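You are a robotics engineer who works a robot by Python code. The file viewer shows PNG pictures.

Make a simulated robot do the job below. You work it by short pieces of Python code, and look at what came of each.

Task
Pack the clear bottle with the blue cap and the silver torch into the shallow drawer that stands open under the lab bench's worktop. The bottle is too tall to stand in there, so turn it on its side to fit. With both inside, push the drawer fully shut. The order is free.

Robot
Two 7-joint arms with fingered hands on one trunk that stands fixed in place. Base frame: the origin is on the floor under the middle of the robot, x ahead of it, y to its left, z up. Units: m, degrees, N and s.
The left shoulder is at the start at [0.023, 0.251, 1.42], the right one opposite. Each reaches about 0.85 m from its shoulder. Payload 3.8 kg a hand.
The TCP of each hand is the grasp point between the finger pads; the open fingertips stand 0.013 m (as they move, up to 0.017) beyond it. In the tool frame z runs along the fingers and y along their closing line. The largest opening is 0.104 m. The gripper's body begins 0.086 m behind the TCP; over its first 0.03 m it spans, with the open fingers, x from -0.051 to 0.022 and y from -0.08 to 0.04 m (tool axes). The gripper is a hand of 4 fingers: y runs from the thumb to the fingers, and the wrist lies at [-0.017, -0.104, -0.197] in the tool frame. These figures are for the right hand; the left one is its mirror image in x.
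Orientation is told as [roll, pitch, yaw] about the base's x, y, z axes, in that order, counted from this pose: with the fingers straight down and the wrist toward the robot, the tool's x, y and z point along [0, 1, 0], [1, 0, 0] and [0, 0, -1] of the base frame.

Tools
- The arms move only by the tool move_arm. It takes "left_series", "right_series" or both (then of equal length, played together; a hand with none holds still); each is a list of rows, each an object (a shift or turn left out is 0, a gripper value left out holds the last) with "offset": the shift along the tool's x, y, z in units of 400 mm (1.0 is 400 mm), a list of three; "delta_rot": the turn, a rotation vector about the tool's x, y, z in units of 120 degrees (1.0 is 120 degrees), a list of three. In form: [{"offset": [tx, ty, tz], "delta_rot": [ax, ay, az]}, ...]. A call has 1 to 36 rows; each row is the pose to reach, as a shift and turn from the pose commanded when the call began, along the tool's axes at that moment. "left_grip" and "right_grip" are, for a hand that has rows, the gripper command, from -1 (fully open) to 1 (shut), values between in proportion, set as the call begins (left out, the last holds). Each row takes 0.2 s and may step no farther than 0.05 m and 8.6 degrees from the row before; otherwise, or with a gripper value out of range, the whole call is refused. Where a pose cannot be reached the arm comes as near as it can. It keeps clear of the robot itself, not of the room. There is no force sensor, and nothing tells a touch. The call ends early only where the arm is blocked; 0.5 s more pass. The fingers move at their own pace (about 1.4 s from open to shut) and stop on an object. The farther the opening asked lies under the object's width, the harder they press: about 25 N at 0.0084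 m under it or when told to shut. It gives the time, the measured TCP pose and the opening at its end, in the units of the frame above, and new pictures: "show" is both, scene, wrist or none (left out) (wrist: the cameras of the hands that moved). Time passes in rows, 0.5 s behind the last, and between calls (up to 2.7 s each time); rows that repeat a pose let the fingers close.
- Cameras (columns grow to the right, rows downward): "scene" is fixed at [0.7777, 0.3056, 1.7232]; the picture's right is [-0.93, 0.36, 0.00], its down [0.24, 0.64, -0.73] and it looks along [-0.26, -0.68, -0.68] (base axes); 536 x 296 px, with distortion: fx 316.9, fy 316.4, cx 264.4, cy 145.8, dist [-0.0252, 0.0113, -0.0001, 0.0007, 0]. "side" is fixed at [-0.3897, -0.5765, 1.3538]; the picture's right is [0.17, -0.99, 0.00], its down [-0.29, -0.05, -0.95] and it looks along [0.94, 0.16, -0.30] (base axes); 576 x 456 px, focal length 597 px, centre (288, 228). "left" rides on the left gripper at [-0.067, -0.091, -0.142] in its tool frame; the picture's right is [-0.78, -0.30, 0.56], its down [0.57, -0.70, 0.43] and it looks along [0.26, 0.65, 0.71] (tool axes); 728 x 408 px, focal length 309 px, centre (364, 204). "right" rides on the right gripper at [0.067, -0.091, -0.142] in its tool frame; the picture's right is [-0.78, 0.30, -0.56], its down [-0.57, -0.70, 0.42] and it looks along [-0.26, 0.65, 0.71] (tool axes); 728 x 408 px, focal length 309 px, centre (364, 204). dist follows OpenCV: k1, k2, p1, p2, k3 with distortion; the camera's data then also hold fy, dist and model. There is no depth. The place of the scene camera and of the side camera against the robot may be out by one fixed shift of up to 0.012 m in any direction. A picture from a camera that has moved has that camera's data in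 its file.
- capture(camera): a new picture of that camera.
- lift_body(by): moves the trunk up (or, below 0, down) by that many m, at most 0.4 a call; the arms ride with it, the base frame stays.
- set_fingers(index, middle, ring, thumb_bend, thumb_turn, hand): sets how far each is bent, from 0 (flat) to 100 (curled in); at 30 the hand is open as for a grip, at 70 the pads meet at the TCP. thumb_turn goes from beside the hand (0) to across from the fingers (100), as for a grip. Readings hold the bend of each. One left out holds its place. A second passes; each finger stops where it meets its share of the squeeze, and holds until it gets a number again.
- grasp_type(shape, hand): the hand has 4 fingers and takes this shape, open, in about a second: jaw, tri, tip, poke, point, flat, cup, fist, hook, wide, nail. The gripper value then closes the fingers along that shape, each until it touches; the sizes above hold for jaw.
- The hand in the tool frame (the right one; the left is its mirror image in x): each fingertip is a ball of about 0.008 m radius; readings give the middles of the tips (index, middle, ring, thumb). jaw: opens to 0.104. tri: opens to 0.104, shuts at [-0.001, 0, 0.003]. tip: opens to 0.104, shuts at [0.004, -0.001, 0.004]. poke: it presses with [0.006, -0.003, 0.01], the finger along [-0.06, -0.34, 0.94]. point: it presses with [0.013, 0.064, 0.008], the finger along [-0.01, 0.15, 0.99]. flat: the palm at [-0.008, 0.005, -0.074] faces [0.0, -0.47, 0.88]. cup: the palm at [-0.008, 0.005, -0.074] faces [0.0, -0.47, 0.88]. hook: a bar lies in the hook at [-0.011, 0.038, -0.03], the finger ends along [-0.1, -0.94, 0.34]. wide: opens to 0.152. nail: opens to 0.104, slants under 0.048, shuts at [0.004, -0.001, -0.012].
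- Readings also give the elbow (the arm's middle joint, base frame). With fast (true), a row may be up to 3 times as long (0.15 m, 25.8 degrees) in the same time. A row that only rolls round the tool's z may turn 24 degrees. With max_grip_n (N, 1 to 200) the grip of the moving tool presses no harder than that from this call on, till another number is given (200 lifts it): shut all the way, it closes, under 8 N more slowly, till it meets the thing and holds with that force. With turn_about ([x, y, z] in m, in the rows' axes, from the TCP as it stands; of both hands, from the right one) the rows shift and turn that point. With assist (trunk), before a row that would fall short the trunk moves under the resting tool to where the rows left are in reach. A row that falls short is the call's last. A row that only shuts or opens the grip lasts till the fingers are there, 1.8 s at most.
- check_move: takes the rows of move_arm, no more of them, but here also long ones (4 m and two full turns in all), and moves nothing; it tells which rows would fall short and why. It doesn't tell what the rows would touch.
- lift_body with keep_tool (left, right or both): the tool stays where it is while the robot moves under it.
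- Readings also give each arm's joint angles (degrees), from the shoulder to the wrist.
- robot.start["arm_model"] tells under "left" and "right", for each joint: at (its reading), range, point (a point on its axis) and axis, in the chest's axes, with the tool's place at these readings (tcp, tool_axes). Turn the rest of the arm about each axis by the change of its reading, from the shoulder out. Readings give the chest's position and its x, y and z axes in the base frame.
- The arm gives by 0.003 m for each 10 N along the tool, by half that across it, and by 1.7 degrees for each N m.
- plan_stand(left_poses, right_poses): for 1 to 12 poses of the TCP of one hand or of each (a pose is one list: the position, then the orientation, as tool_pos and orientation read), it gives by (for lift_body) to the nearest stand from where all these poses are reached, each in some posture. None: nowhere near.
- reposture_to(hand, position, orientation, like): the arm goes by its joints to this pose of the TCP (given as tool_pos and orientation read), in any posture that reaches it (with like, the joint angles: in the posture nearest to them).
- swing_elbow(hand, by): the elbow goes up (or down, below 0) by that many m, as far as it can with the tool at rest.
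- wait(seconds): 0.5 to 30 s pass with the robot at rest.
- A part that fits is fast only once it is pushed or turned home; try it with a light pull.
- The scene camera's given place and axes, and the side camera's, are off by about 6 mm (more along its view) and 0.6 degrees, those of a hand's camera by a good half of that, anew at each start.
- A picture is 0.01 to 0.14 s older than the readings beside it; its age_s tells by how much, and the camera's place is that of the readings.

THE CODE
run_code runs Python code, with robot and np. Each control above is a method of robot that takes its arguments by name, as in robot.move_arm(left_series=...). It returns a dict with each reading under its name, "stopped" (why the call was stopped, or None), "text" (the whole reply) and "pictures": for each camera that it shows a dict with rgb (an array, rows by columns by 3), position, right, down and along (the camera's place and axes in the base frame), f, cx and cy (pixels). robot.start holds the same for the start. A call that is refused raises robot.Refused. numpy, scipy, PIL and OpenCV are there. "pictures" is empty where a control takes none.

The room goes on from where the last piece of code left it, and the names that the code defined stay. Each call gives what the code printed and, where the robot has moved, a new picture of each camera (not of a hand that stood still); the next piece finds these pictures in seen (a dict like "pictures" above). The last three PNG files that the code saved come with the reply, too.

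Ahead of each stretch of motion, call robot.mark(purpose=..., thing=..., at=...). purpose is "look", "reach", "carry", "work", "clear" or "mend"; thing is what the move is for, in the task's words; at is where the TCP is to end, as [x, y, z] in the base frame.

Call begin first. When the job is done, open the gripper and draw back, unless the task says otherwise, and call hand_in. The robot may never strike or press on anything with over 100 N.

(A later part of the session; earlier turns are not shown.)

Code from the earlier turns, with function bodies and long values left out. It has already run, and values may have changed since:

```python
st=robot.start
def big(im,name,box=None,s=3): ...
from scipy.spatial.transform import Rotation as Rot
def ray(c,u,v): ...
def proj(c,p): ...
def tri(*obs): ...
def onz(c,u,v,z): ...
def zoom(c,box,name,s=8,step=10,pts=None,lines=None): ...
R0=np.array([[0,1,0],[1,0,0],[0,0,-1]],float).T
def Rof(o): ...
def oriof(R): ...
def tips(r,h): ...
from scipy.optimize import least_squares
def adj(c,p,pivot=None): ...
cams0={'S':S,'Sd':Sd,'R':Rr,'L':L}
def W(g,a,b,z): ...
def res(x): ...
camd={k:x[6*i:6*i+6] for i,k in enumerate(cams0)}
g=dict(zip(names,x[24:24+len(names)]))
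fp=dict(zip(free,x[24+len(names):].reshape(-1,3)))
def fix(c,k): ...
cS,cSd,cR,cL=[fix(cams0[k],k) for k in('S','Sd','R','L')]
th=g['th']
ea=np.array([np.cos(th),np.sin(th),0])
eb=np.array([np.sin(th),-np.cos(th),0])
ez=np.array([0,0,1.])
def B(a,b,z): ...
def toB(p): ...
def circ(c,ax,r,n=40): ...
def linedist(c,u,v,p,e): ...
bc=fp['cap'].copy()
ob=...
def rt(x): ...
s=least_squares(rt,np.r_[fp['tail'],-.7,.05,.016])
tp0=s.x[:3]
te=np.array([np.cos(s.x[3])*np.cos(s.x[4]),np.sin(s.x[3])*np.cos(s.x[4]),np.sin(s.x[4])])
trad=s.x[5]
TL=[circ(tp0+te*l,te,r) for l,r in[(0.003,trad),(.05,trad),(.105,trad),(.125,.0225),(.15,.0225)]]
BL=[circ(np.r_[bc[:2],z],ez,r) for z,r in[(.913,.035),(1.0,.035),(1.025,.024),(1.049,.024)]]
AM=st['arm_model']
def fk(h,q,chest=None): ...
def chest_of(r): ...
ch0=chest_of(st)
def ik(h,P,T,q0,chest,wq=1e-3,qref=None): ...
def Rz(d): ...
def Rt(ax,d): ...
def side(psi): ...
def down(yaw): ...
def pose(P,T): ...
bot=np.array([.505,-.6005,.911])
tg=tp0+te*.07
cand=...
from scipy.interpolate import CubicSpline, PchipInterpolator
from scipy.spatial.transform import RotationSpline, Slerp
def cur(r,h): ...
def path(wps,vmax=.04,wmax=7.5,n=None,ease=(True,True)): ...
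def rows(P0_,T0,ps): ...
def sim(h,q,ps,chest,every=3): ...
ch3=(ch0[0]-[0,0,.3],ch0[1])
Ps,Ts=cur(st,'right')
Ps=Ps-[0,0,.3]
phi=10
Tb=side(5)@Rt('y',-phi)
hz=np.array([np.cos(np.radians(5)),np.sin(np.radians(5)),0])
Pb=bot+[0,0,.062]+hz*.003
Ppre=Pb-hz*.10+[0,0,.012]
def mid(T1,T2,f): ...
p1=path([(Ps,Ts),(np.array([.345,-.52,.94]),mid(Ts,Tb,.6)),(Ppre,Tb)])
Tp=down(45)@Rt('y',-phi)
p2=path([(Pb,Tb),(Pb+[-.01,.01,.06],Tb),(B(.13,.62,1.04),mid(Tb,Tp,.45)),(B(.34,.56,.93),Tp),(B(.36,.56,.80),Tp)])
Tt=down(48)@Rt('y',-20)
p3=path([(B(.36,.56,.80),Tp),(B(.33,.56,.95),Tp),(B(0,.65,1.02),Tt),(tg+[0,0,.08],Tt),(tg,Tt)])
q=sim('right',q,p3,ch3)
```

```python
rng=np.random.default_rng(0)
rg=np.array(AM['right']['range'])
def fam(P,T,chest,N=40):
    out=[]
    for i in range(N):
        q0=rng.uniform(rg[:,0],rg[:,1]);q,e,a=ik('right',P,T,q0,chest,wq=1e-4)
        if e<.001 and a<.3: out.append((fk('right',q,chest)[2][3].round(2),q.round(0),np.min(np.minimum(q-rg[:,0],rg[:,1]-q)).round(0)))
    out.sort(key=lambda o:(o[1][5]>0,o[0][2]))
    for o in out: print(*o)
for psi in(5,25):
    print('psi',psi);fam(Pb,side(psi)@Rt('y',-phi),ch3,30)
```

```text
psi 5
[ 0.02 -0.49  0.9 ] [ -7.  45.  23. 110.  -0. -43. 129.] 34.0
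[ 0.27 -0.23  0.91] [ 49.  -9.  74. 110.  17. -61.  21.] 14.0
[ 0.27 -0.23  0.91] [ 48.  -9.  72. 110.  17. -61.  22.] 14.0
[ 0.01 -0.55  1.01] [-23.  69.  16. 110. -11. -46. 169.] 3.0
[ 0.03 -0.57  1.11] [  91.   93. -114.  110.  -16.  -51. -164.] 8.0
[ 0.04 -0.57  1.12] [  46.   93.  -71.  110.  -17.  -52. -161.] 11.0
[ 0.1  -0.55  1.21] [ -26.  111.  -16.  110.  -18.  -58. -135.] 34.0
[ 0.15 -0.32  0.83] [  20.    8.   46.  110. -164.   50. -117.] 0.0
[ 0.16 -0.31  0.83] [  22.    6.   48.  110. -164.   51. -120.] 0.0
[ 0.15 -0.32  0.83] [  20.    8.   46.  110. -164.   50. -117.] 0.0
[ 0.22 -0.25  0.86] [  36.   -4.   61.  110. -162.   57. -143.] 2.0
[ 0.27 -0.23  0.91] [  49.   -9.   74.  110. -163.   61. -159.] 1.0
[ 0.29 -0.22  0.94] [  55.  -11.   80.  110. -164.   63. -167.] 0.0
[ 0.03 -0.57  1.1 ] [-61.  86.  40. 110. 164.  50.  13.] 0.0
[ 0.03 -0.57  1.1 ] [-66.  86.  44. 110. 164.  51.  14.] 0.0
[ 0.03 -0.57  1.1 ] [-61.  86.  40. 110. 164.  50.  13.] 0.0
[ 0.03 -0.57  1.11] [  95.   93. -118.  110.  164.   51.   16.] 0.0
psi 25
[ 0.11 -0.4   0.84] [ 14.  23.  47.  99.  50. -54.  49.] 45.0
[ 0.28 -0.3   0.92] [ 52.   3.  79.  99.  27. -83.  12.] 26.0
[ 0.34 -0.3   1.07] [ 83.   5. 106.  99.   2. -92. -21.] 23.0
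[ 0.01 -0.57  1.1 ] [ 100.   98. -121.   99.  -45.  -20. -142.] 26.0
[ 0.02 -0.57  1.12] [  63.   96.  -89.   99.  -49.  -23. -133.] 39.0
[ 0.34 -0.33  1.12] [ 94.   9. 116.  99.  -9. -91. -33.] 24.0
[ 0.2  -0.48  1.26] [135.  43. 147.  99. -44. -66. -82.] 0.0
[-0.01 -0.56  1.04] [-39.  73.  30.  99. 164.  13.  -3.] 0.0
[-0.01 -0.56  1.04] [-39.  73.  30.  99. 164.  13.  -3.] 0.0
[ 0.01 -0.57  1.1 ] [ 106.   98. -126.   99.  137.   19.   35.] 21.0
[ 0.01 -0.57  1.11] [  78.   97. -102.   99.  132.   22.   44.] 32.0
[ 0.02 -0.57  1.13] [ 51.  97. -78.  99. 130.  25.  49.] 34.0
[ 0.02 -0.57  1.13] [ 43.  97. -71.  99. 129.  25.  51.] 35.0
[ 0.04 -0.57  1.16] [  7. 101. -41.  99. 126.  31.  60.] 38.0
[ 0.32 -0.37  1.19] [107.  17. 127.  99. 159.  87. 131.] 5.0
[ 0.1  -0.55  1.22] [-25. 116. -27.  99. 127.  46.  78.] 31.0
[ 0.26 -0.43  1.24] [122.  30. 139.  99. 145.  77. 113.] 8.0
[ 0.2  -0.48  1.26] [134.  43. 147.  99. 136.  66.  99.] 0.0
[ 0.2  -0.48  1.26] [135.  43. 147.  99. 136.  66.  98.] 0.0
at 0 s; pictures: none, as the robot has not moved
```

```python
psi=12
Tb=side(psi)@Rt('y',-phi)
hz=np.array([np.cos(np.radians(psi)),np.sin(np.radians(psi)),0])
Pb=bot+[0,0,.062]+hz*.003
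Ppre=Pb-hz*.105+[0,0,.012]
p1=path([(Ps,Ts),(np.array([.345,-.53,.94]),mid(Ts,Tb,.6)),(Ppre,Tb),(Pb,Tb)])
r=robot.check_move(right_series=rows(Ps,Ts,p1));print(r['text'] if isinstance(r,dict) else r, r.keys())
qpre,e,a=ik('right',Ppre,Tb,np.array([-10,40,25,120,15,-45,105.]),ch3,wq=1e-3);print(qpre.round(),e,a)
q0=np.array(st['right_joint angles'])
for f in np.linspace(0,1,11):
    P,T,pts=fk('right',q0+(qpre-q0)*f,ch3);print(round(f,1),P.round(3),toB(P),T[:,2].round(2),pts[3].round(2))
```

```text
right hand would fall short: row 19, 20 (row 19: joint 3, 7 at its end (1 is at the shoulder); short by 0.013 m and 0.0 degrees; another posture of the arm reaches the last pose; with assist the robot looks for a place from which the rows are in reach)
right fingertips at the last pose, as now bent (base frame): [[0.524, -0.655, 1.287], [0.521, -0.656, 1.264], [0.513, -0.657, 1.241], [0.495, -0.539, 1.276]] dict_keys(['stopped', 'text', 'right hand would fall short', 'right fingertips at the last pose, as now bent (base frame)', 'pictures'])
[-28.  38.  49. 118.  32. -34. 101.] 3.900020766727488e-08 1.9309701229098494e-05
0.0 [ 0.289 -0.402  0.83 ] [-0.0782  0.4888  0.8295] [ 0. -0. -1.] [ 0.04 -0.54  1.26]
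0.1 [ 0.334 -0.362  0.836] [-0.0186  0.4927  0.8359] [ 0.09  0.12 -0.99] [ 0.05 -0.56  1.22]
0.2 [ 0.376 -0.33   0.853] [0.0337 0.4992 0.8528] [ 0.18  0.25 -0.95] [ 0.05 -0.57  1.18]
0.3 [ 0.414 -0.31   0.878] [0.0749 0.5117 0.8785] [ 0.28  0.37 -0.88] [ 0.05 -0.57  1.13]
0.4 [ 0.447 -0.306  0.91 ] [0.1011 0.5322 0.9096] [ 0.39  0.47 -0.8 ] [ 0.05 -0.57  1.09]
0.5 [ 0.473 -0.321  0.942] [0.1095 0.5613 0.9419] [ 0.5   0.53 -0.69] [ 0.04 -0.57  1.05]
0.6 [ 0.491 -0.355  0.971] [0.0979 0.5978 0.9708] [ 0.61  0.56 -0.57] [ 0.02 -0.56  1.01]
0.7 [ 0.496 -0.407  0.992] [0.0651 0.6382 0.9919] [ 0.72  0.54 -0.45] [ 0.   -0.54  0.98]
0.8 [ 0.486 -0.472  1.002] [0.0114 0.6774 1.0021] [ 0.82  0.47 -0.34] [-0.02 -0.52  0.95]
0.9 [ 0.456 -0.546  1.   ] [-0.0617  0.7091  0.9996] [ 0.9   0.36 -0.24] [-0.05 -0.5   0.92]
1.0 [ 0.405 -0.622  0.985] [-0.151   0.7266  0.985 ] [ 0.96  0.2  -0.17] [-0.07 -0.47  0.9 ]
at 0 s; pictures: scene, side
```

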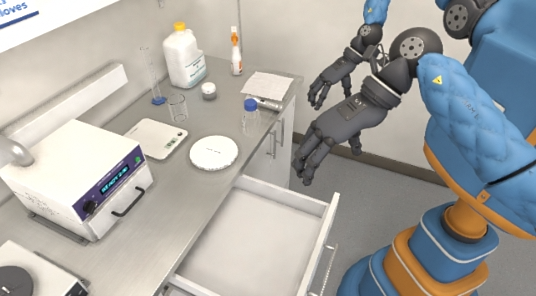

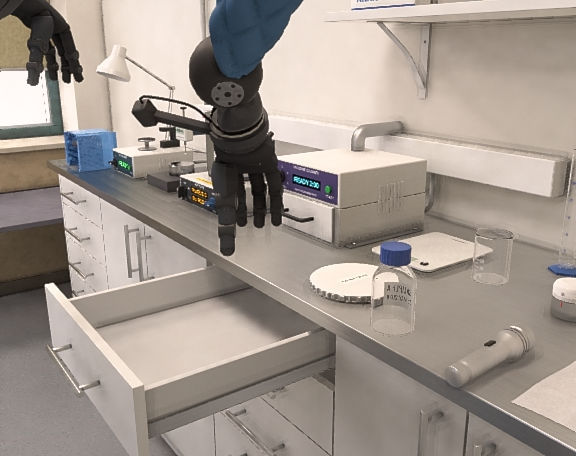

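```python
def chz(d): return (ch0[0]+[0,0,d],ch0[1])
Ps0,Ts=cur(st,'right')
for d in(-.1,-.15):
    print('=== first lower',d)
    p1=path([(Ps0+[0,0,d],Ts),(Ppre,Tb),(Pb,Tb)])
    q=sim('right',st['right_joint angles'],p1,chz(d),4)
print('=== elbow-down start, trunk -0.3')
q=ik('right',Pb,Tb,np.array([0,38,30,108,20,-45,100.]),ch3)[0]
p2=path([(Pb,Tb),(Pb+[-.01,.01,.06],Tb),(B(.13,.62,1.04),mid(Tb,Tp,.45)),(B(.34,.56,.93),Tp),(B(.36,.56,.80),Tp)])
q=sim('right',q,p2,ch3,4);q=sim('right',q,p3,ch3,4)
```

```text
=== first lower -0.1
0 [ 0.292 -0.411  1.028] [  5. 118. -50. 142.   4. -28. 107.] el [ 0.03 -0.54  1.45] d 0.26 err 0.0 0.0
4 [ 0.296 -0.479  1.023] [  58.  117. -103.  130.  -29.  -14.  140.] el [-0.08 -0.55  1.38] d 0.319 err 0.0 0.0
8 [ 0.307 -0.543  1.016] [ 108.  132. -136.  116.  -35.   -1.  149.] el [-0.16 -0.5   1.24] d 0.381 err 0.0 0.0
12 [ 0.338 -0.597  1.004] [ 134.  145. -144.  103.  -31.    2.  152.] el [-0.14 -0.45  1.13] d 0.431 err 0.0 0.0
16 [ 0.46  -0.612  0.978] [ 169.  147. -147.   74.  -58.   22.  172.] el [-0.   -0.44  1.06] d 0.53 err 0.0384 11.4
19 [ 0.508 -0.6    0.973] [ 170.  147. -147.   75.  -61.   23.  172.] el [ 0.   -0.44  1.06] d 0.528 err 0.0708 13.9
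=== first lower -0.15
0 [ 0.292 -0.411  0.978] [  5. 118. -50. 142.   4. -28. 107.] el [ 0.03 -0.54  1.4 ] d 0.26 err 0.0 0.0
4 [ 0.296 -0.478  0.981] [  58.  118. -101.  130.  -26.  -13.  137.] el [-0.08 -0.55  1.33] d 0.315 err 0.0 0.0
8 [ 0.307 -0.542  0.983] [ 104.  131. -132.  118.  -30.   -2.  146.] el [-0.16 -0.51  1.21] d 0.372 err 0.0 0.0
12 [ 0.338 -0.597  0.985] [ 129.  141. -141.  108.  -25.   -2.  151.] el [-0.15 -0.47  1.1 ] d 0.412 err 0.0 0.0
16 [ 0.46  -0.612  0.979] [ 163.  147. -147.   95.   46.  -17.   74.] el [-0.03 -0.44  1.01] d 0.463 err 0.0179 5.1
19 [ 0.508 -0.6    0.973] [ 170.  147. -147.   91.   56.  -24.   62.] el [ 0.   -0.44  1.01] d 0.476 err 0.0422 9.1
=== elbow-down start, trunk -0.3
0 [ 0.505 -0.599  0.989] [ -2.  37.  32. 109.  21. -41.  99.] el [ 0.04 -0.46  0.87] d 0.409 err 0.0 0.0
4 [ 0.505 -0.505  1.038] [ -4.  46.  28. 121.  25. -47.  95.] el [ 0.03 -0.49  0.9 ] d 0.355 err 0.0 0.0
8 [ 0.52  -0.398  1.04 ] [ -1.  63.  13. 124.  34. -43.  84.] el [ 0.05 -0.54  0.98] d 0.342 err 0.0 0.0
12 [ 0.542 -0.31   1.037] [ 34.  64. -18. 119.  51. -51.  54.] el [ 0.13 -0.54  1.01] d 0.364 err 0.0 0.0
16 [ 0.576 -0.241  1.014] [ 57.  49. -36. 105.  61. -66.  22.] el [ 0.22 -0.48  1.02] d 0.425 err 0.0 0.0
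20 [ 0.623 -0.173  0.96 ] [ 71.  31. -50.  81.  61. -75.  -6.] el [ 0.3  -0.39  1.04] d 0.509 err 0.0 0.0
24 [ 0.649 -0.144  0.822] [ 63.  23. -56.  67.  56. -60. -14.] el [ 0.3  -0.35  0.99] d 0.55 err 0.0 0.0
26 [ 0.65  -0.143  0.8  ] [ 61.  22. -56.  65.  55. -58. -15.] el [ 0.3  -0.35  0.98] d 0.556 err 0.0 0.0
0 [ 0.65  -0.143  0.815] [ 62.  22. -56.  66.  56. -60. -14.] el [ 0.3  -0.35  0.99] d 0.552 err 0.0 0.0
4 [ 0.626 -0.168  0.954] [ 72.  29. -52.  79.  62. -76.  -9.] el [ 0.31 -0.38  1.04] d 0.518 err 0.0 0.0
8 [ 0.545 -0.289  1.002] [ 68.  52. -44. 101.  71. -81. -12.] el [ 0.23 -0.49  1.05] d 0.44 err 0.0 0.0
12 [ 0.473 -0.425  1.019] [ 57.  78. -35. 107.  89. -72. -29.] el [ 0.11 -0.56  1.09] d 0.416 err 0.0 0.0
16 [ 0.427 -0.572  1.019] [ 53.  95. -40.  91. 112. -66. -59.] el [ 0.03 -0.57  1.14] d 0.478 err 0.0 0.0
20 [ 0.392 -0.723  1.01 ] [ 62.  85. -36.  52. 108. -86. -88.] el [ 0.07 -0.57  1.12] d 0.584 err 0.0 0.0
24 [ 0.391 -0.729  0.927] [ 48.  88. -45.  52. 125. -72. -97.] el [ 0.06 -0.57  1.11] d 0.583 err 0.0 0.0
at 0 s; pictures: none, as the robot has not moved
```

```python
DZ=-.25;chD=chz(DZ)
psi=8
Tb=side(psi)@Rt('y',-phi)
hz=np.array([np.cos(np.radians(psi)),np.sin(np.radians(psi)),0])
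Pb=bot+[0,0,.062]+hz*.003
Ppre=Pb-hz*.105+[0,0,.032]
q0=np.array(st['right_joint angles']);opts=[]
for qi in([-25,55,20,120,0,-40,140],[-20,45,25,120,10,-40,120],[-10,35,35,120,20,-45,100],[5,25,40,120,30,-50,80],[15,15,45,120,30,-50,60]):
    qq,e,a=ik('right',Ppre,Tb,np.array(qi,float),chD,wq=1e-2)
    pp=np.array([fk('right',q0+(qq-q0)*f,ch0)[0] for f in np.linspace(0,1,21)])
    print(qq.round(),round(e,4),'len',np.linalg.norm(np.diff(pp,axis=0),axis=1).sum().round(3),'max y',pp[:,1].max().round(3),'el',fk('right',qq,chD)[2][3].round(2));opts.append(qq)
Tp=down(45)@Rt('y',-phi)
p2=path([(Pb,Tb),(Pb+[-.01,.01,.06],Tb),(B(.13,.62,1.04),mid(Tb,Tp,.45)),(B(.34,.56,.93),Tp),(B(.36,.56,.80),Tp)])
for qq in opts[1:4]:
    print('--');q=sim('right',qq,path([(Ppre,Tb),(Pb,Tb)]),chD,40);q=sim('right',q,p2,chD,9);q=sim('right',q,p3,chD,8)
```

```text
[-39.  44.  42. 119.   2. -30. 139.] 0.0 len 0.562 max y -0.304 el [-0.1  -0.49  0.99]
[-31.  38.  43. 119.  13. -32. 120.] 0.0 len 0.585 max y -0.301 el [-0.09 -0.46  0.95]
[-21.  29.  45. 119.  25. -36.  98.] 0.0 len 0.618 max y -0.299 el [-0.06 -0.43  0.91]
[ -9.  19.  51. 119.  34. -44.  76.] 0.0 len 0.668 max y -0.3 el [-0.01 -0.38  0.87]
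[  3.  11.  57. 119.  37. -52.  60.] 0.0 len 0.725 max y -0.306 el [ 0.05 -0.34  0.86]
--
0 [ 0.416 -0.613  1.001] [-28.  38.  41. 118.  12. -32. 120.] el [-0.07 -0.46  0.95] d 0.372 err 0.0 0.0
5 [ 0.508 -0.6    0.973] [ -7.  37.  24. 104.   2. -33. 119.] el [ 0.02 -0.45  0.92] d 0.428 err 0.0 0.0
0 [ 0.505 -0.599  0.988] [ -8.  38.  25. 106.   3. -35. 119.] el [ 0.02 -0.46  0.92] d 0.419 err 0.0 0.0
9 [ 0.522 -0.382  1.04 ] [ -4.  70.   2. 124.  15. -37. 102.] el [ 0.04 -0.55  1.06] d 0.342 err 0.0 0.0
18 [ 0.589 -0.221  1.003] [ 60.  48. -48. 100.  60. -61.  16.] el [ 0.23 -0.47  1.07] d 0.443 err 0.0 0.0
27 [ 0.65  -0.143  0.8  ] [ 60.  21. -62.  59.  58. -50. -17.] el [ 0.3  -0.34  1.02] d 0.569 err 0.0 0.0
0 [ 0.65  -0.143  0.815] [ 61.  22. -62.  61.  58. -52. -15.] el [ 0.3  -0.34  1.03] d 0.564 err 0.0 0.0
8 [ 0.545 -0.289  1.002] [ 66.  55. -52. 103.  71. -71. -11.] el [ 0.21 -0.5   1.1 ] d 0.434 err 0.0 0.0
16 [ 0.427 -0.572  1.019] [ 56.  96. -52.  93. 114. -56. -63.] el [ 0.02 -0.57  1.19] d 0.471 err 0.0 0.0
24 [ 0.391 -0.729  0.927] [  50.   87.  -58.   51.  133.  -65. -103.] el [ 0.06 -0.57  1.15] d 0.585 err 0.0 0.0
--
0 [ 0.416 -0.613  1.001] [-19.  29.  43. 118.  23. -36.  98.] el [-0.05 -0.42  0.91] d 0.372 err 0.0 0.0
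5 [ 0.508 -0.6    0.973] [ -1.  27.  31. 104.  12. -34.  97.] el [ 0.04 -0.41  0.89] d 0.428 err 0.0 0.0
0 [ 0.505 -0.599  0.988] [ -1.  28.  31. 106.  12. -37.  98.] el [ 0.04 -0.41  0.89] d 0.419 err 0.0 0.0
9 [ 0.522 -0.382  1.04 ] [ -1.  56.   8. 124.  25. -42.  80.] el [ 0.05 -0.52  0.99] d 0.342 err 0.0 0.0
18 [ 0.589 -0.221  1.003] [ 56.  45. -41. 100.  57. -64.  13.] el [ 0.24 -0.46  1.05] d 0.443 err 0.0 0.0
27 [ 0.65  -0.143  0.8  ] [ 58.  19. -57.  59.  55. -52. -19.] el [ 0.29 -0.33  1.01] d 0.569 err 0.0 0.0
0 [ 0.65  -0.143  0.815] [ 59.  20. -56.  61.  55. -54. -17.] el [ 0.3  -0.34  1.02] d 0.564 err 0.0 0.0
8 [ 0.545 -0.289  1.002] [ 61.  53. -45. 103.  68. -74. -12.] el [ 0.22 -0.5   1.08] d 0.434 err 0.0 0.0
16 [ 0.427 -0.572  1.019] [ 48.  97. -46.  93. 116. -55. -64.] el [ 0.02 -0.57  1.2 ] d 0.471 err 0.0 0.0
24 [ 0.391 -0.729  0.927] [  44.   87.  -50.   51.  132.  -65. -103.] el [ 0.06 -0.57  1.15] d 0.585 err 0.0 0.0
--
0 [ 0.416 -0.613  1.001] [ -7.  19.  49. 118.  32. -43.  76.] el [ 0.   -0.37  0.87] d 0.372 err 0.0 0.0
5 [ 0.508 -0.6    0.973] [  7.  16.  39. 104.  20. -38.  75.] el [ 0.08 -0.36  0.87] d 0.428 err 0.0 0.0
0 [ 0.505 -0.599  0.988] [  8.  17.  39. 106.  20. -41.  75.] el [ 0.08 -0.36  0.87] d 0.419 err 0.0 0.0
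9 [ 0.522 -0.382  1.04 ] [  4.  38.  16. 124.  33. -51.  56.] el [ 0.07 -0.46  0.92] d 0.342 err 0.0 0.0
18 [ 0.589 -0.221  1.003] [ 50.  39. -30. 100.  53. -71.   8.] el [ 0.24 -0.44  1.02] d 0.443 err 0.0 0.0
27 [ 0.65  -0.143  0.8  ] [ 54.  17. -47.  59.  49. -56. -22.] el [ 0.29 -0.32  1.  ] d 0.569 err 0.0 0.0
0 [ 0.65  -0.143  0.815] [ 55.  18. -47.  61.  49. -58. -21.] el [ 0.29 -0.33  1.  ] d 0.564 err 0.0 0.0
8 [ 0.545 -0.289  1.002] [ 55.  48. -34. 103.  64. -81. -15.] el [ 0.22 -0.48  1.05] d 0.434 err 0.0 0.0
16 [ 0.427 -0.572  1.019] [ 33. 100. -35.  93. 120. -52. -66.] el [ 0.02 -0.57  1.21] d 0.471 err 0.0 0.0
24 [ 0.391 -0.729  0.927] [  32.   86.  -37.   51.  130.  -66. -102.] el [ 0.06 -0.57  1.15] d 0.585 err 0.0 0.0
at 0 s; pictures: none, as the robot has not moved
```

```python
robot.mark(purpose='reach',thing='clear bottle with the blue cap',at=[float(v) for v in Pb])
r=robot.reposture_to(hand='right',position=[float(v) for v in Ppre-[0,0,DZ]],orientation=[float(v) for v in oriof(Tb)],like=[float(v) for v in opts[2]])
print(r['text'])
P,T=cur(r,'right')
if r['stopped'] is None and np.linalg.norm(P-(Ppre-[0,0,DZ]))<.01 and np.degrees(Rot.from_matrix(T@Tb.T).magnitude())<3:
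    r=robot.lift_body(by=DZ);print(r['text'])
```

```text
t: 4.1
left_tool_pos: [0.5345, -0.0344, 1.3013]
left_orientation: [0.1, 0.1, 0.0]
left_grip_width: 0.1039
left_shape: jaw
left_bend: [30.0, 30.0, 30.0, 30.0, 98.0]
left_fingertips: [[-0.0123, 0.0595, 0.0026], [0.0101, 0.0604, 0.0041], [0.0348, 0.0597, 0.0003], [-0.0005, -0.0602, 0.0015]]
left_joint angles: [80.9, 3.7, -63.5, 87.1, 40.7, -103.1, 65.8]
left_elbow: [0.3423, 0.2441, 1.3799]
right_tool_pos: [0.4033, -0.6147, 1.2543]
right_orientation: [79.9, -0.1, -82.0]
right_grip_width: 0.1038
right_shape: jaw
right_bend: [30.0, 30.0, 30.0, 30.0, 98.0]
right_fingertips: [[0.0123, 0.0589, 0.003], [-0.0107, 0.06, 0.0044], [-0.0342, 0.0605, 0.0001], [0.0002, -0.0595, 0.0012]]
right_joint angles: [-42.7, 46.2, 42.5, 120.1, -2.4, -30.8, 145.5]
right_elbow: [-0.1048, -0.4973, 1.2529]
trunk travel left (down, up): [-0.57, 0.186]
chest position: [0.0056, -0.002, 1.4207]
chest axes: [[0.9999, 0.0, -0.011], [0.0, 1.0, 0.0016], [0.011, -0.0016, 0.9999]]
t: 7.7
left_tool_pos: [0.5341, -0.0348, 1.0509]
left_orientation: [0.1, 0.1, 0.0]
left_grip_width: 0.1039
left_shape: jaw
left_bend: [30.0, 30.0, 30.0, 30.0, 98.0]
left_fingertips: [[-0.0123, 0.0595, 0.0026], [0.0101, 0.0604, 0.0041], [0.0348, 0.0597, 0.0003], [-0.0005, -0.0602, 0.0015]]
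left_joint angles: [76.9, -1.1, -52.6, 96.1, 28.3, -115.6, 60.9]
left_elbow: [0.3746, 0.221, 1.0764]
right_tool_pos: [0.4034, -0.6141, 1.0063]
right_orientation: [79.8, 0.0, -81.9]
right_grip_width: 0.1038
right_shape: jaw
right_bend: [30.0, 30.0, 30.0, 30.0, 98.0]
right_fingertips: [[0.0123, 0.0589, 0.003], [-0.0107, 0.06, 0.0044], [-0.0342, 0.0605, 0.0001], [0.0002, -0.0595, 0.0012]]
right_joint angles: [-19.6, 24.0, 52.5, 123.9, 33.4, -36.7, 90.3]
right_elbow: [-0.0456, -0.4035, 0.9062]
trunk travel left (down, up): [-0.32, 0.436]
chest position: [0.0446, -0.0025, 1.1694]
chest axes: [[0.9933, 0.0001, -0.1155], [0.0, 1.0, 0.0014], [0.1155, -0.0014, 0.9933]]
at 8 s; pictures: scene, right, left, side
```

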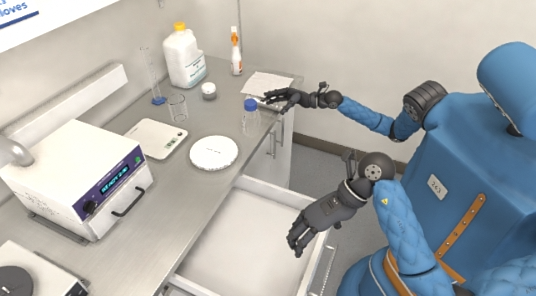

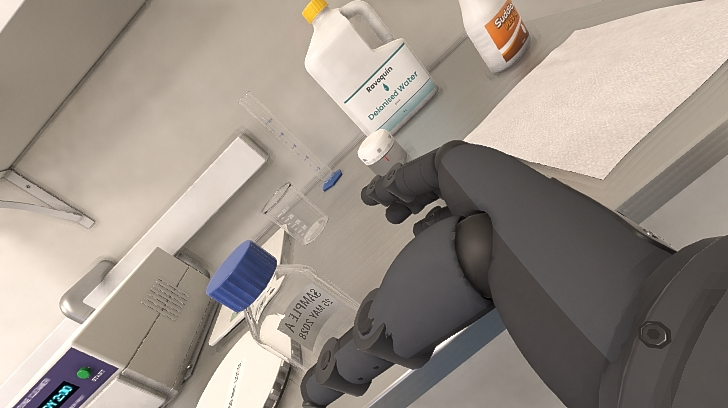

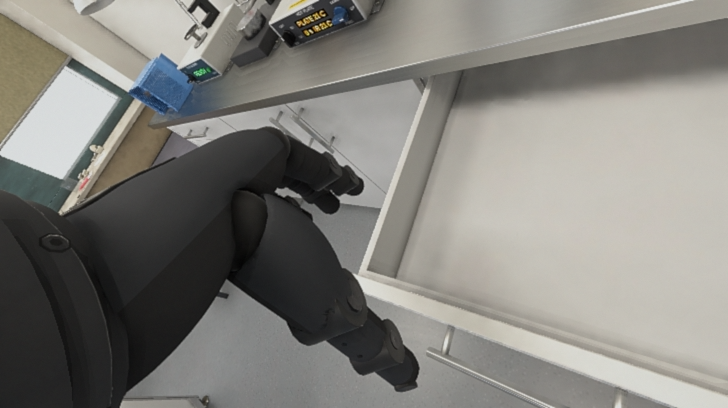

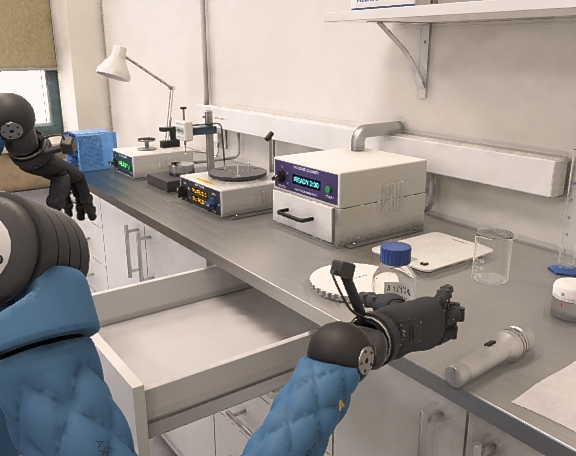

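```python
last=r
def axes(c): return np.array([c['right'],c['down'],c['along']]).T
def fixh(c,k):
    A0=axes(cams0[k]);A=axes(c);M=A@A0.T
    p=np.r_[M@camd[k][:3],M@camd[k][3:]];d=adj(c,p);d['cx']=c['cx']-.5;d['cy']=c['cy']-.5;return d
def allc(sn):
    o={}
    for n,k in(('scene','S'),('side','Sd')):
        if n in sn:o[k]=fix(sn[n],k)
    for n,k in(('right','R'),('left','L')):
        if n in sn:o[k]=fixh(sn[n],k)
    return o
C1=allc(seen)
BL=[circ(np.r_[bot[:2],z],ez,r_) for z,r_ in[(.912,.035),(.995,.035),(1.025,.024),(1.049,.024)]]
def drawer(sh=0):
    o=[]
    for z in(g['zfl'],g['zW']): o.append([B(g['awR'],.75,z),B(g['awR'],g['bW']+sh,z),B(g['awL'],g['bW']+sh,z),B(g['awL'],.75,z)])
    o.append([B(g['aR'],g['bF']+sh,g['zF']),B(g['aL'],g['bF']+sh,g['zF'])]);o.append([B(g['ahR'],g['bh']+sh,g['zh']),B(g['ahL'],g['bh']+sh,g['zh'])])
    o.append([B(-.2,g['bE'],g['zT']),B(.7,g['bE'],g['zT'])]);return o
zoom(C1['R'],(180,140,440,408),'a.png',4,20,lines=BL,pts=tips(last,'right'))
zoom(C1['L'],(330,0,728,408),'b.png',3,20,lines=drawer())
zoom(C1['Sd'],(330,230,555,400),'c.png',5,10,lines=BL,pts=tips(last,'right'))
```

```text
at 8 s; pictures: a.png, b.png, c.png
```

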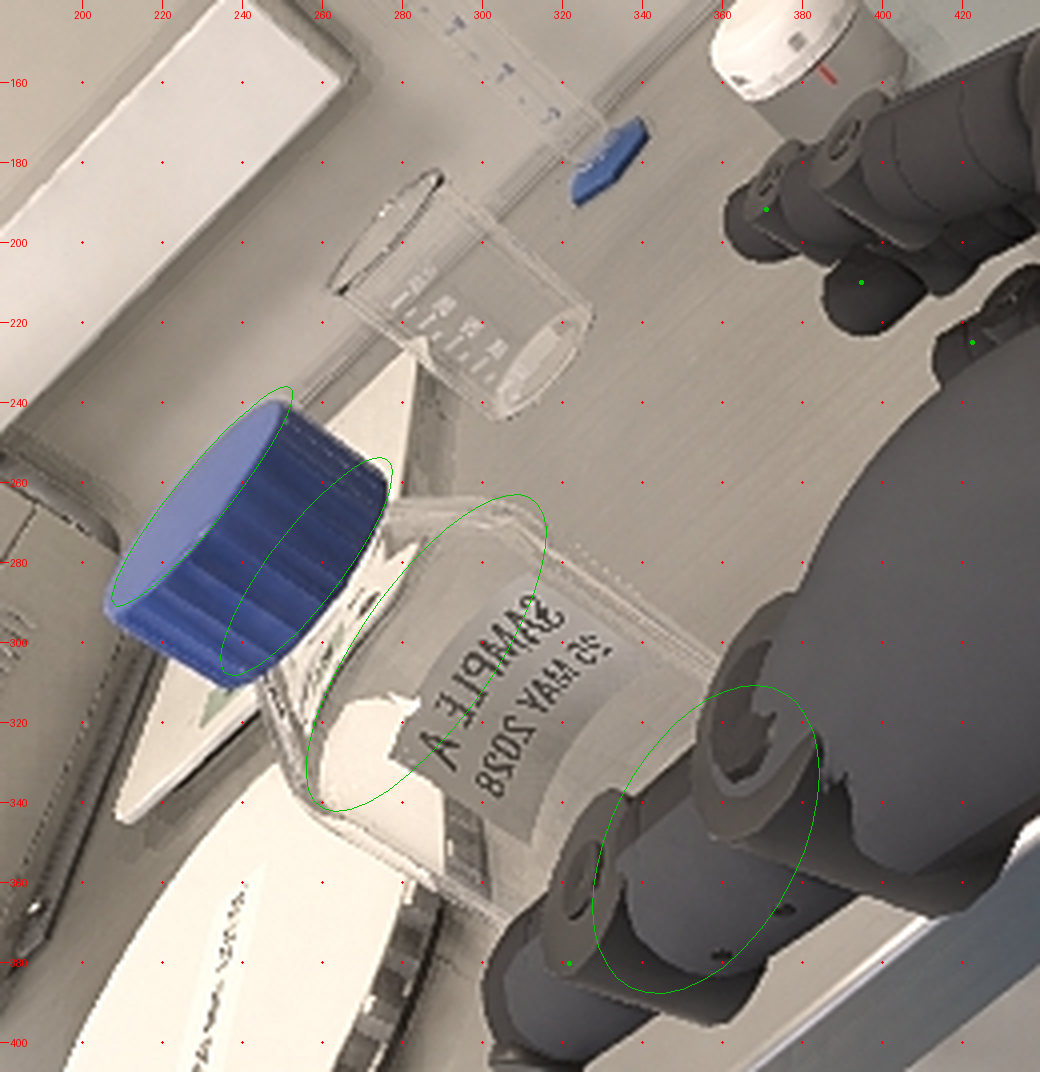

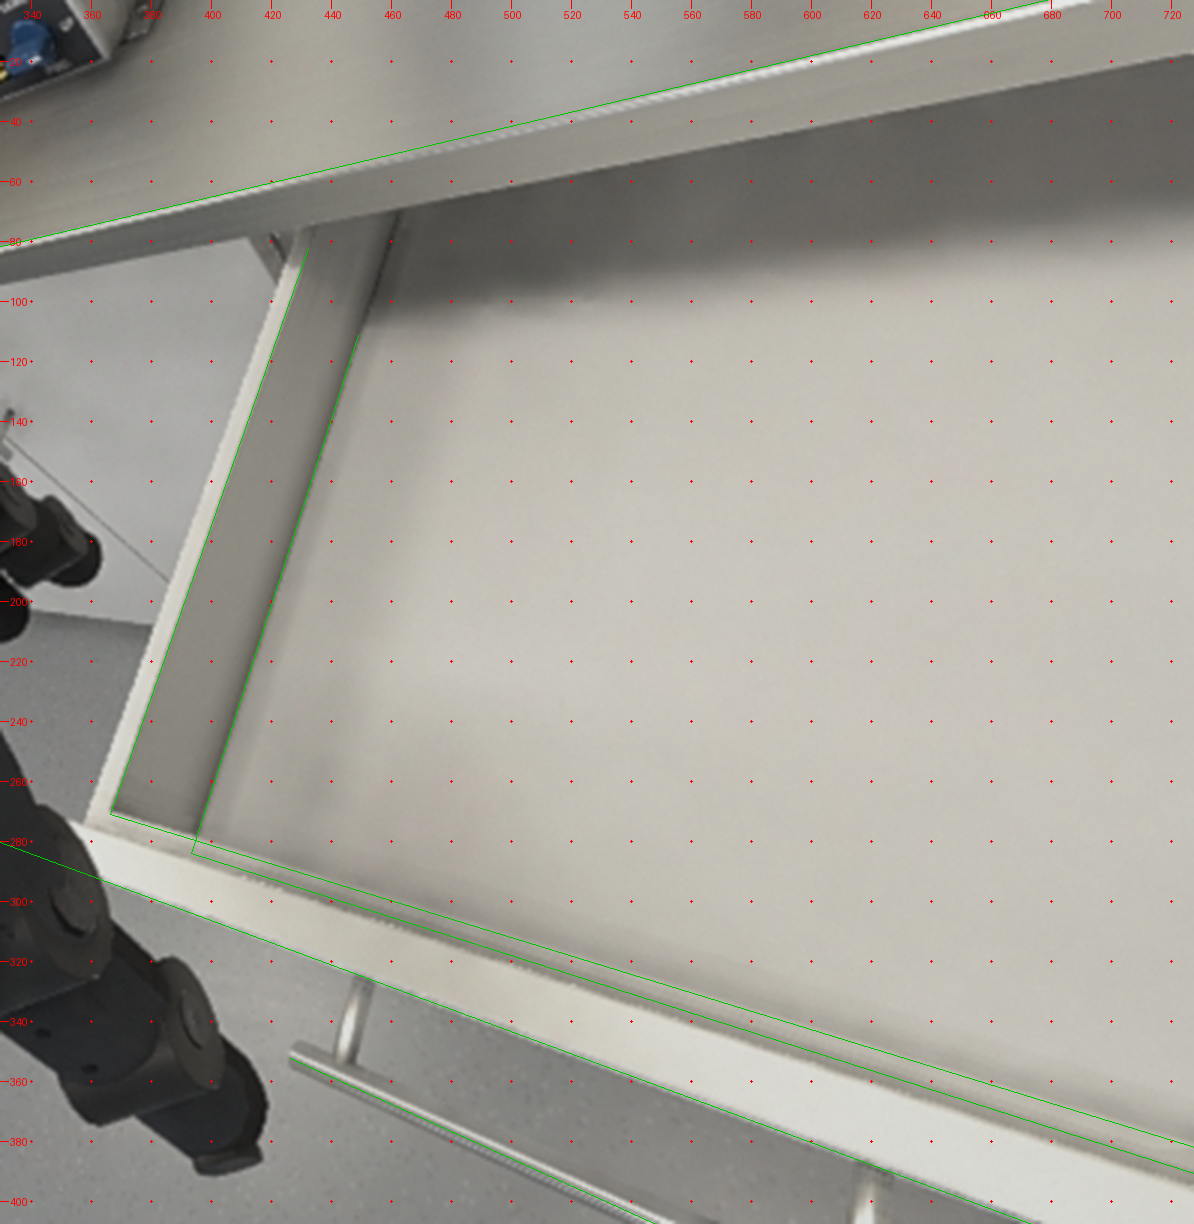

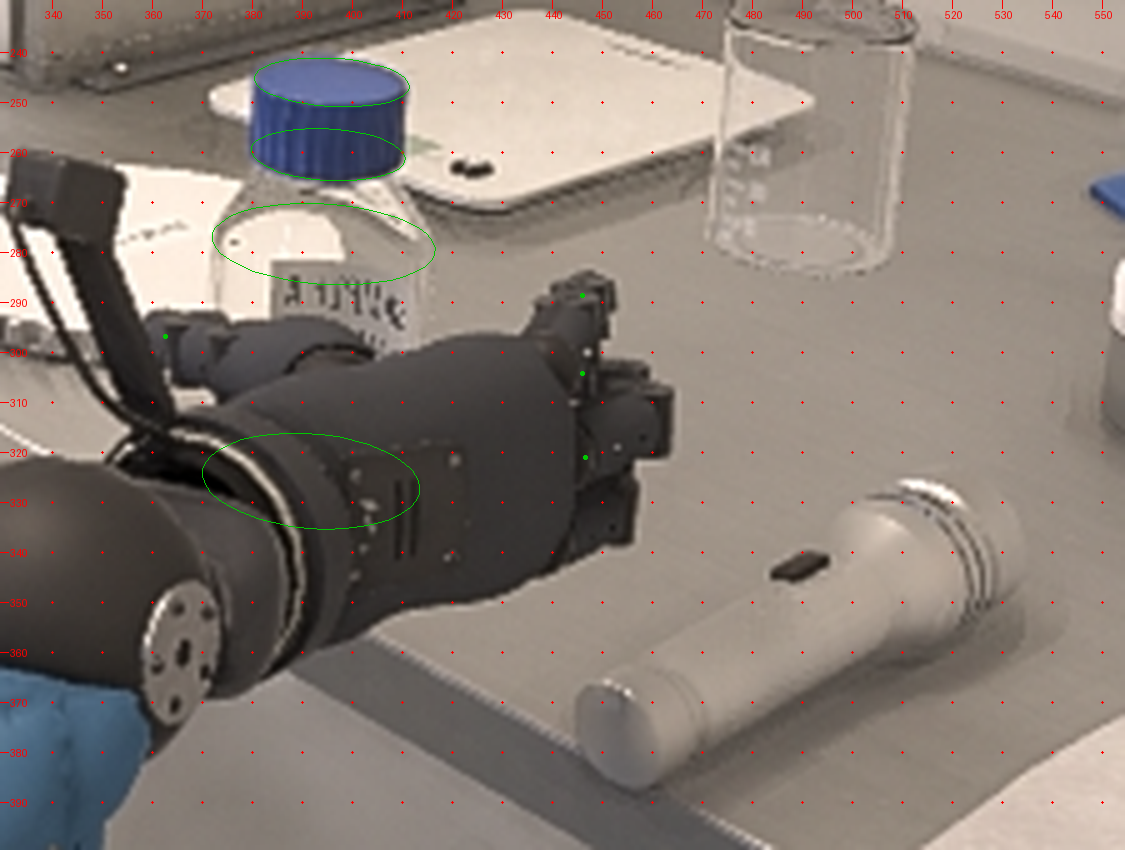

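```python
bot=np.array([.505,-.5985,.911])
Pb=bot+[0,0,.061]+hz*.004
cmd={'right':cur(last,'right'),'left':cur(last,'left')}
def short(r):
    print('t',r['t'],'stopped',r['stopped'])
    for k in r:
        if k.startswith('right_') and k not in('right_shape',) or k in('left_tool_pos','left_joint angles','chest position'): print(' ',k,r[k])
        elif 'short' in k: print(k,r[k])
def go(ps=None,lps=None,**kw):
    global last
    a={}
    if ps is not None: a['right_series']=rows(*cmd['right'],ps)
    if lps is not None: a['left_series']=rows(*cmd['left'],lps)
    r=robot.move_arm(**a,**kw);last=r
    for h,p in(('right',ps),('left',lps)):
        if p is not None:
            P,T=cur(r,h);e=np.linalg.norm(P-p[-1][0]);an=np.degrees(Rot.from_matrix(T@p[-1][1].T).magnitude())
            print(h,'err',(P-p[-1][0]).round(4),round(an,2))
            cmd[h]=p[-1] if r['stopped'] is None and e<.008 else (P,T)
    short(r);return r
def chk(ps,h='right',start=None):
    r=robot.check_move(**{h+'_series':rows(*(start or cmd[h]),ps)});print(r['text'])
p=path([cmd['right'],(Pb-hz*.04+[0,0,.008],Tb),(Pb,Tb)],vmax=.025)
print(len(p));chk(p)
r=go(p)
if r['stopped'] is None:
    r=go([cmd['right']],right_grip=1,max_grip_n=18)
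```

```text
8
every row is in reach
right fingertips at the last pose, as now bent (base frame): [[0.523, -0.656, 0.982], [0.52, -0.658, 0.96], [0.512, -0.659, 0.937], [0.502, -0.539, 0.971]]
right err [ 0.0008  0.0008 -0.0005] 0.24
t 9.6 stopped None
  left_tool_pos [0.5344, -0.0348, 1.0507]
  left_joint angles [76.8, -1.0, -52.6, 96.2, 28.2, -115.7, 60.9]
  right_tool_pos [0.5098, -0.5971, 0.9715]
  right_orientation [80.2, -0.1, -82.1]
  right_grip_width 0.1038
  right_bend [30.0, 30.0, 30.0, 30.0, 98.0]
  right_fingertips [[0.0123, 0.0589, 0.003], [-0.0107, 0.06, 0.0044], [-0.0342, 0.0605, 0.0001], [0.0002, -0.0595, 0.0012]]
  right_joint angles [0.9, 21.7, 37.5, 111.1, 18.6, -35.6, 88.3]
  right_elbow [0.0565, -0.3858, 0.8734]
  chest position [0.0464, -0.002, 1.169]
right err [ 0.0023 -0.0004 -0.0006] 0.24
t 12.3 stopped None
  left_tool_pos [0.5343, -0.0348, 1.0506]
  left_joint angles [76.8, -1.1, -52.6, 96.1, 28.2, -115.7, 60.9]
  right_tool_pos [0.5113, -0.5983, 0.9714]
  right_orientation [80.2, -0.1, -82.1]
  right_grip_width 0.0574
  right_bend [49.0, 48.0, 46.0, 48.0, 100.0]
  right_fingertips [[0.0097, 0.0349, 0.0032], [-0.0116, 0.0358, 0.0037], [-0.033, 0.0392, -0.0006], [-0.0007, -0.0391, 0.0035]]
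  right_joint angles [0.9, 21.8, 37.6, 110.9, 18.8, -35.6, 88.3]
  right_elbow [0.0577, -0.3866, 0.8736]
  chest position [0.0464, -0.002, 1.169]
at 12 s; pictures: scene, right, side
```

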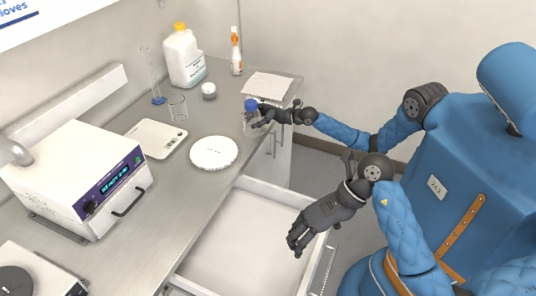

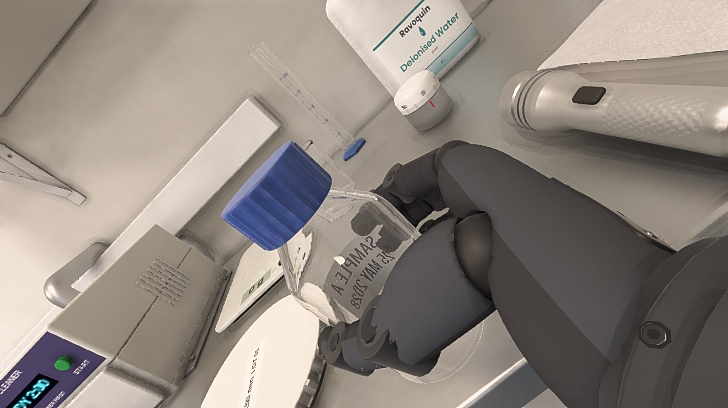

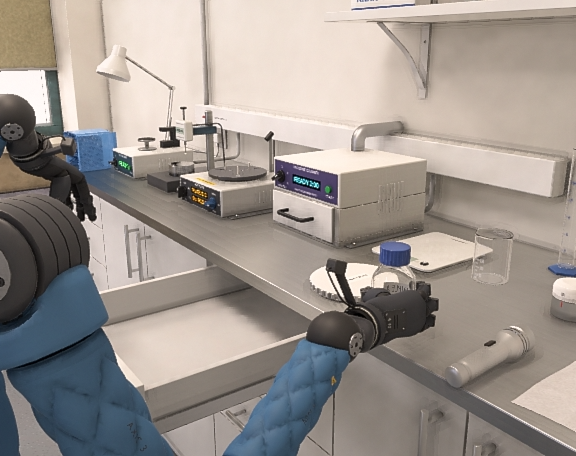

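```python
C2=allc(seen)
def BLs(p,e): return [circ(p+e*z,e,r_) for z,r_ in[(.001,.035),(.084,.035),(.114,.024),(.138,.024)]]
zoom(C2['R'],(200,120,500,408),'a.png',4,20,lines=BLs(bot,ez),pts=tips(last,'right'))
zoom(C2['Sd'],(330,230,455,350),'b.png',8,10,lines=BLs(bot,ez),pts=tips(last,'right'))
TL=[circ(tp0+te*l,te,r_) for l,r_ in[(0.003,.015),(.05,.015),(.105,.015),(.125,.0225),(.16,.0225)]]
zoom(C2['R'],(480,40,728,200),'c.png',5,10,lines=TL,pts=[fp['sw']])
```

```text
at 12 s; pictures: a.png, b.png, c.png
```

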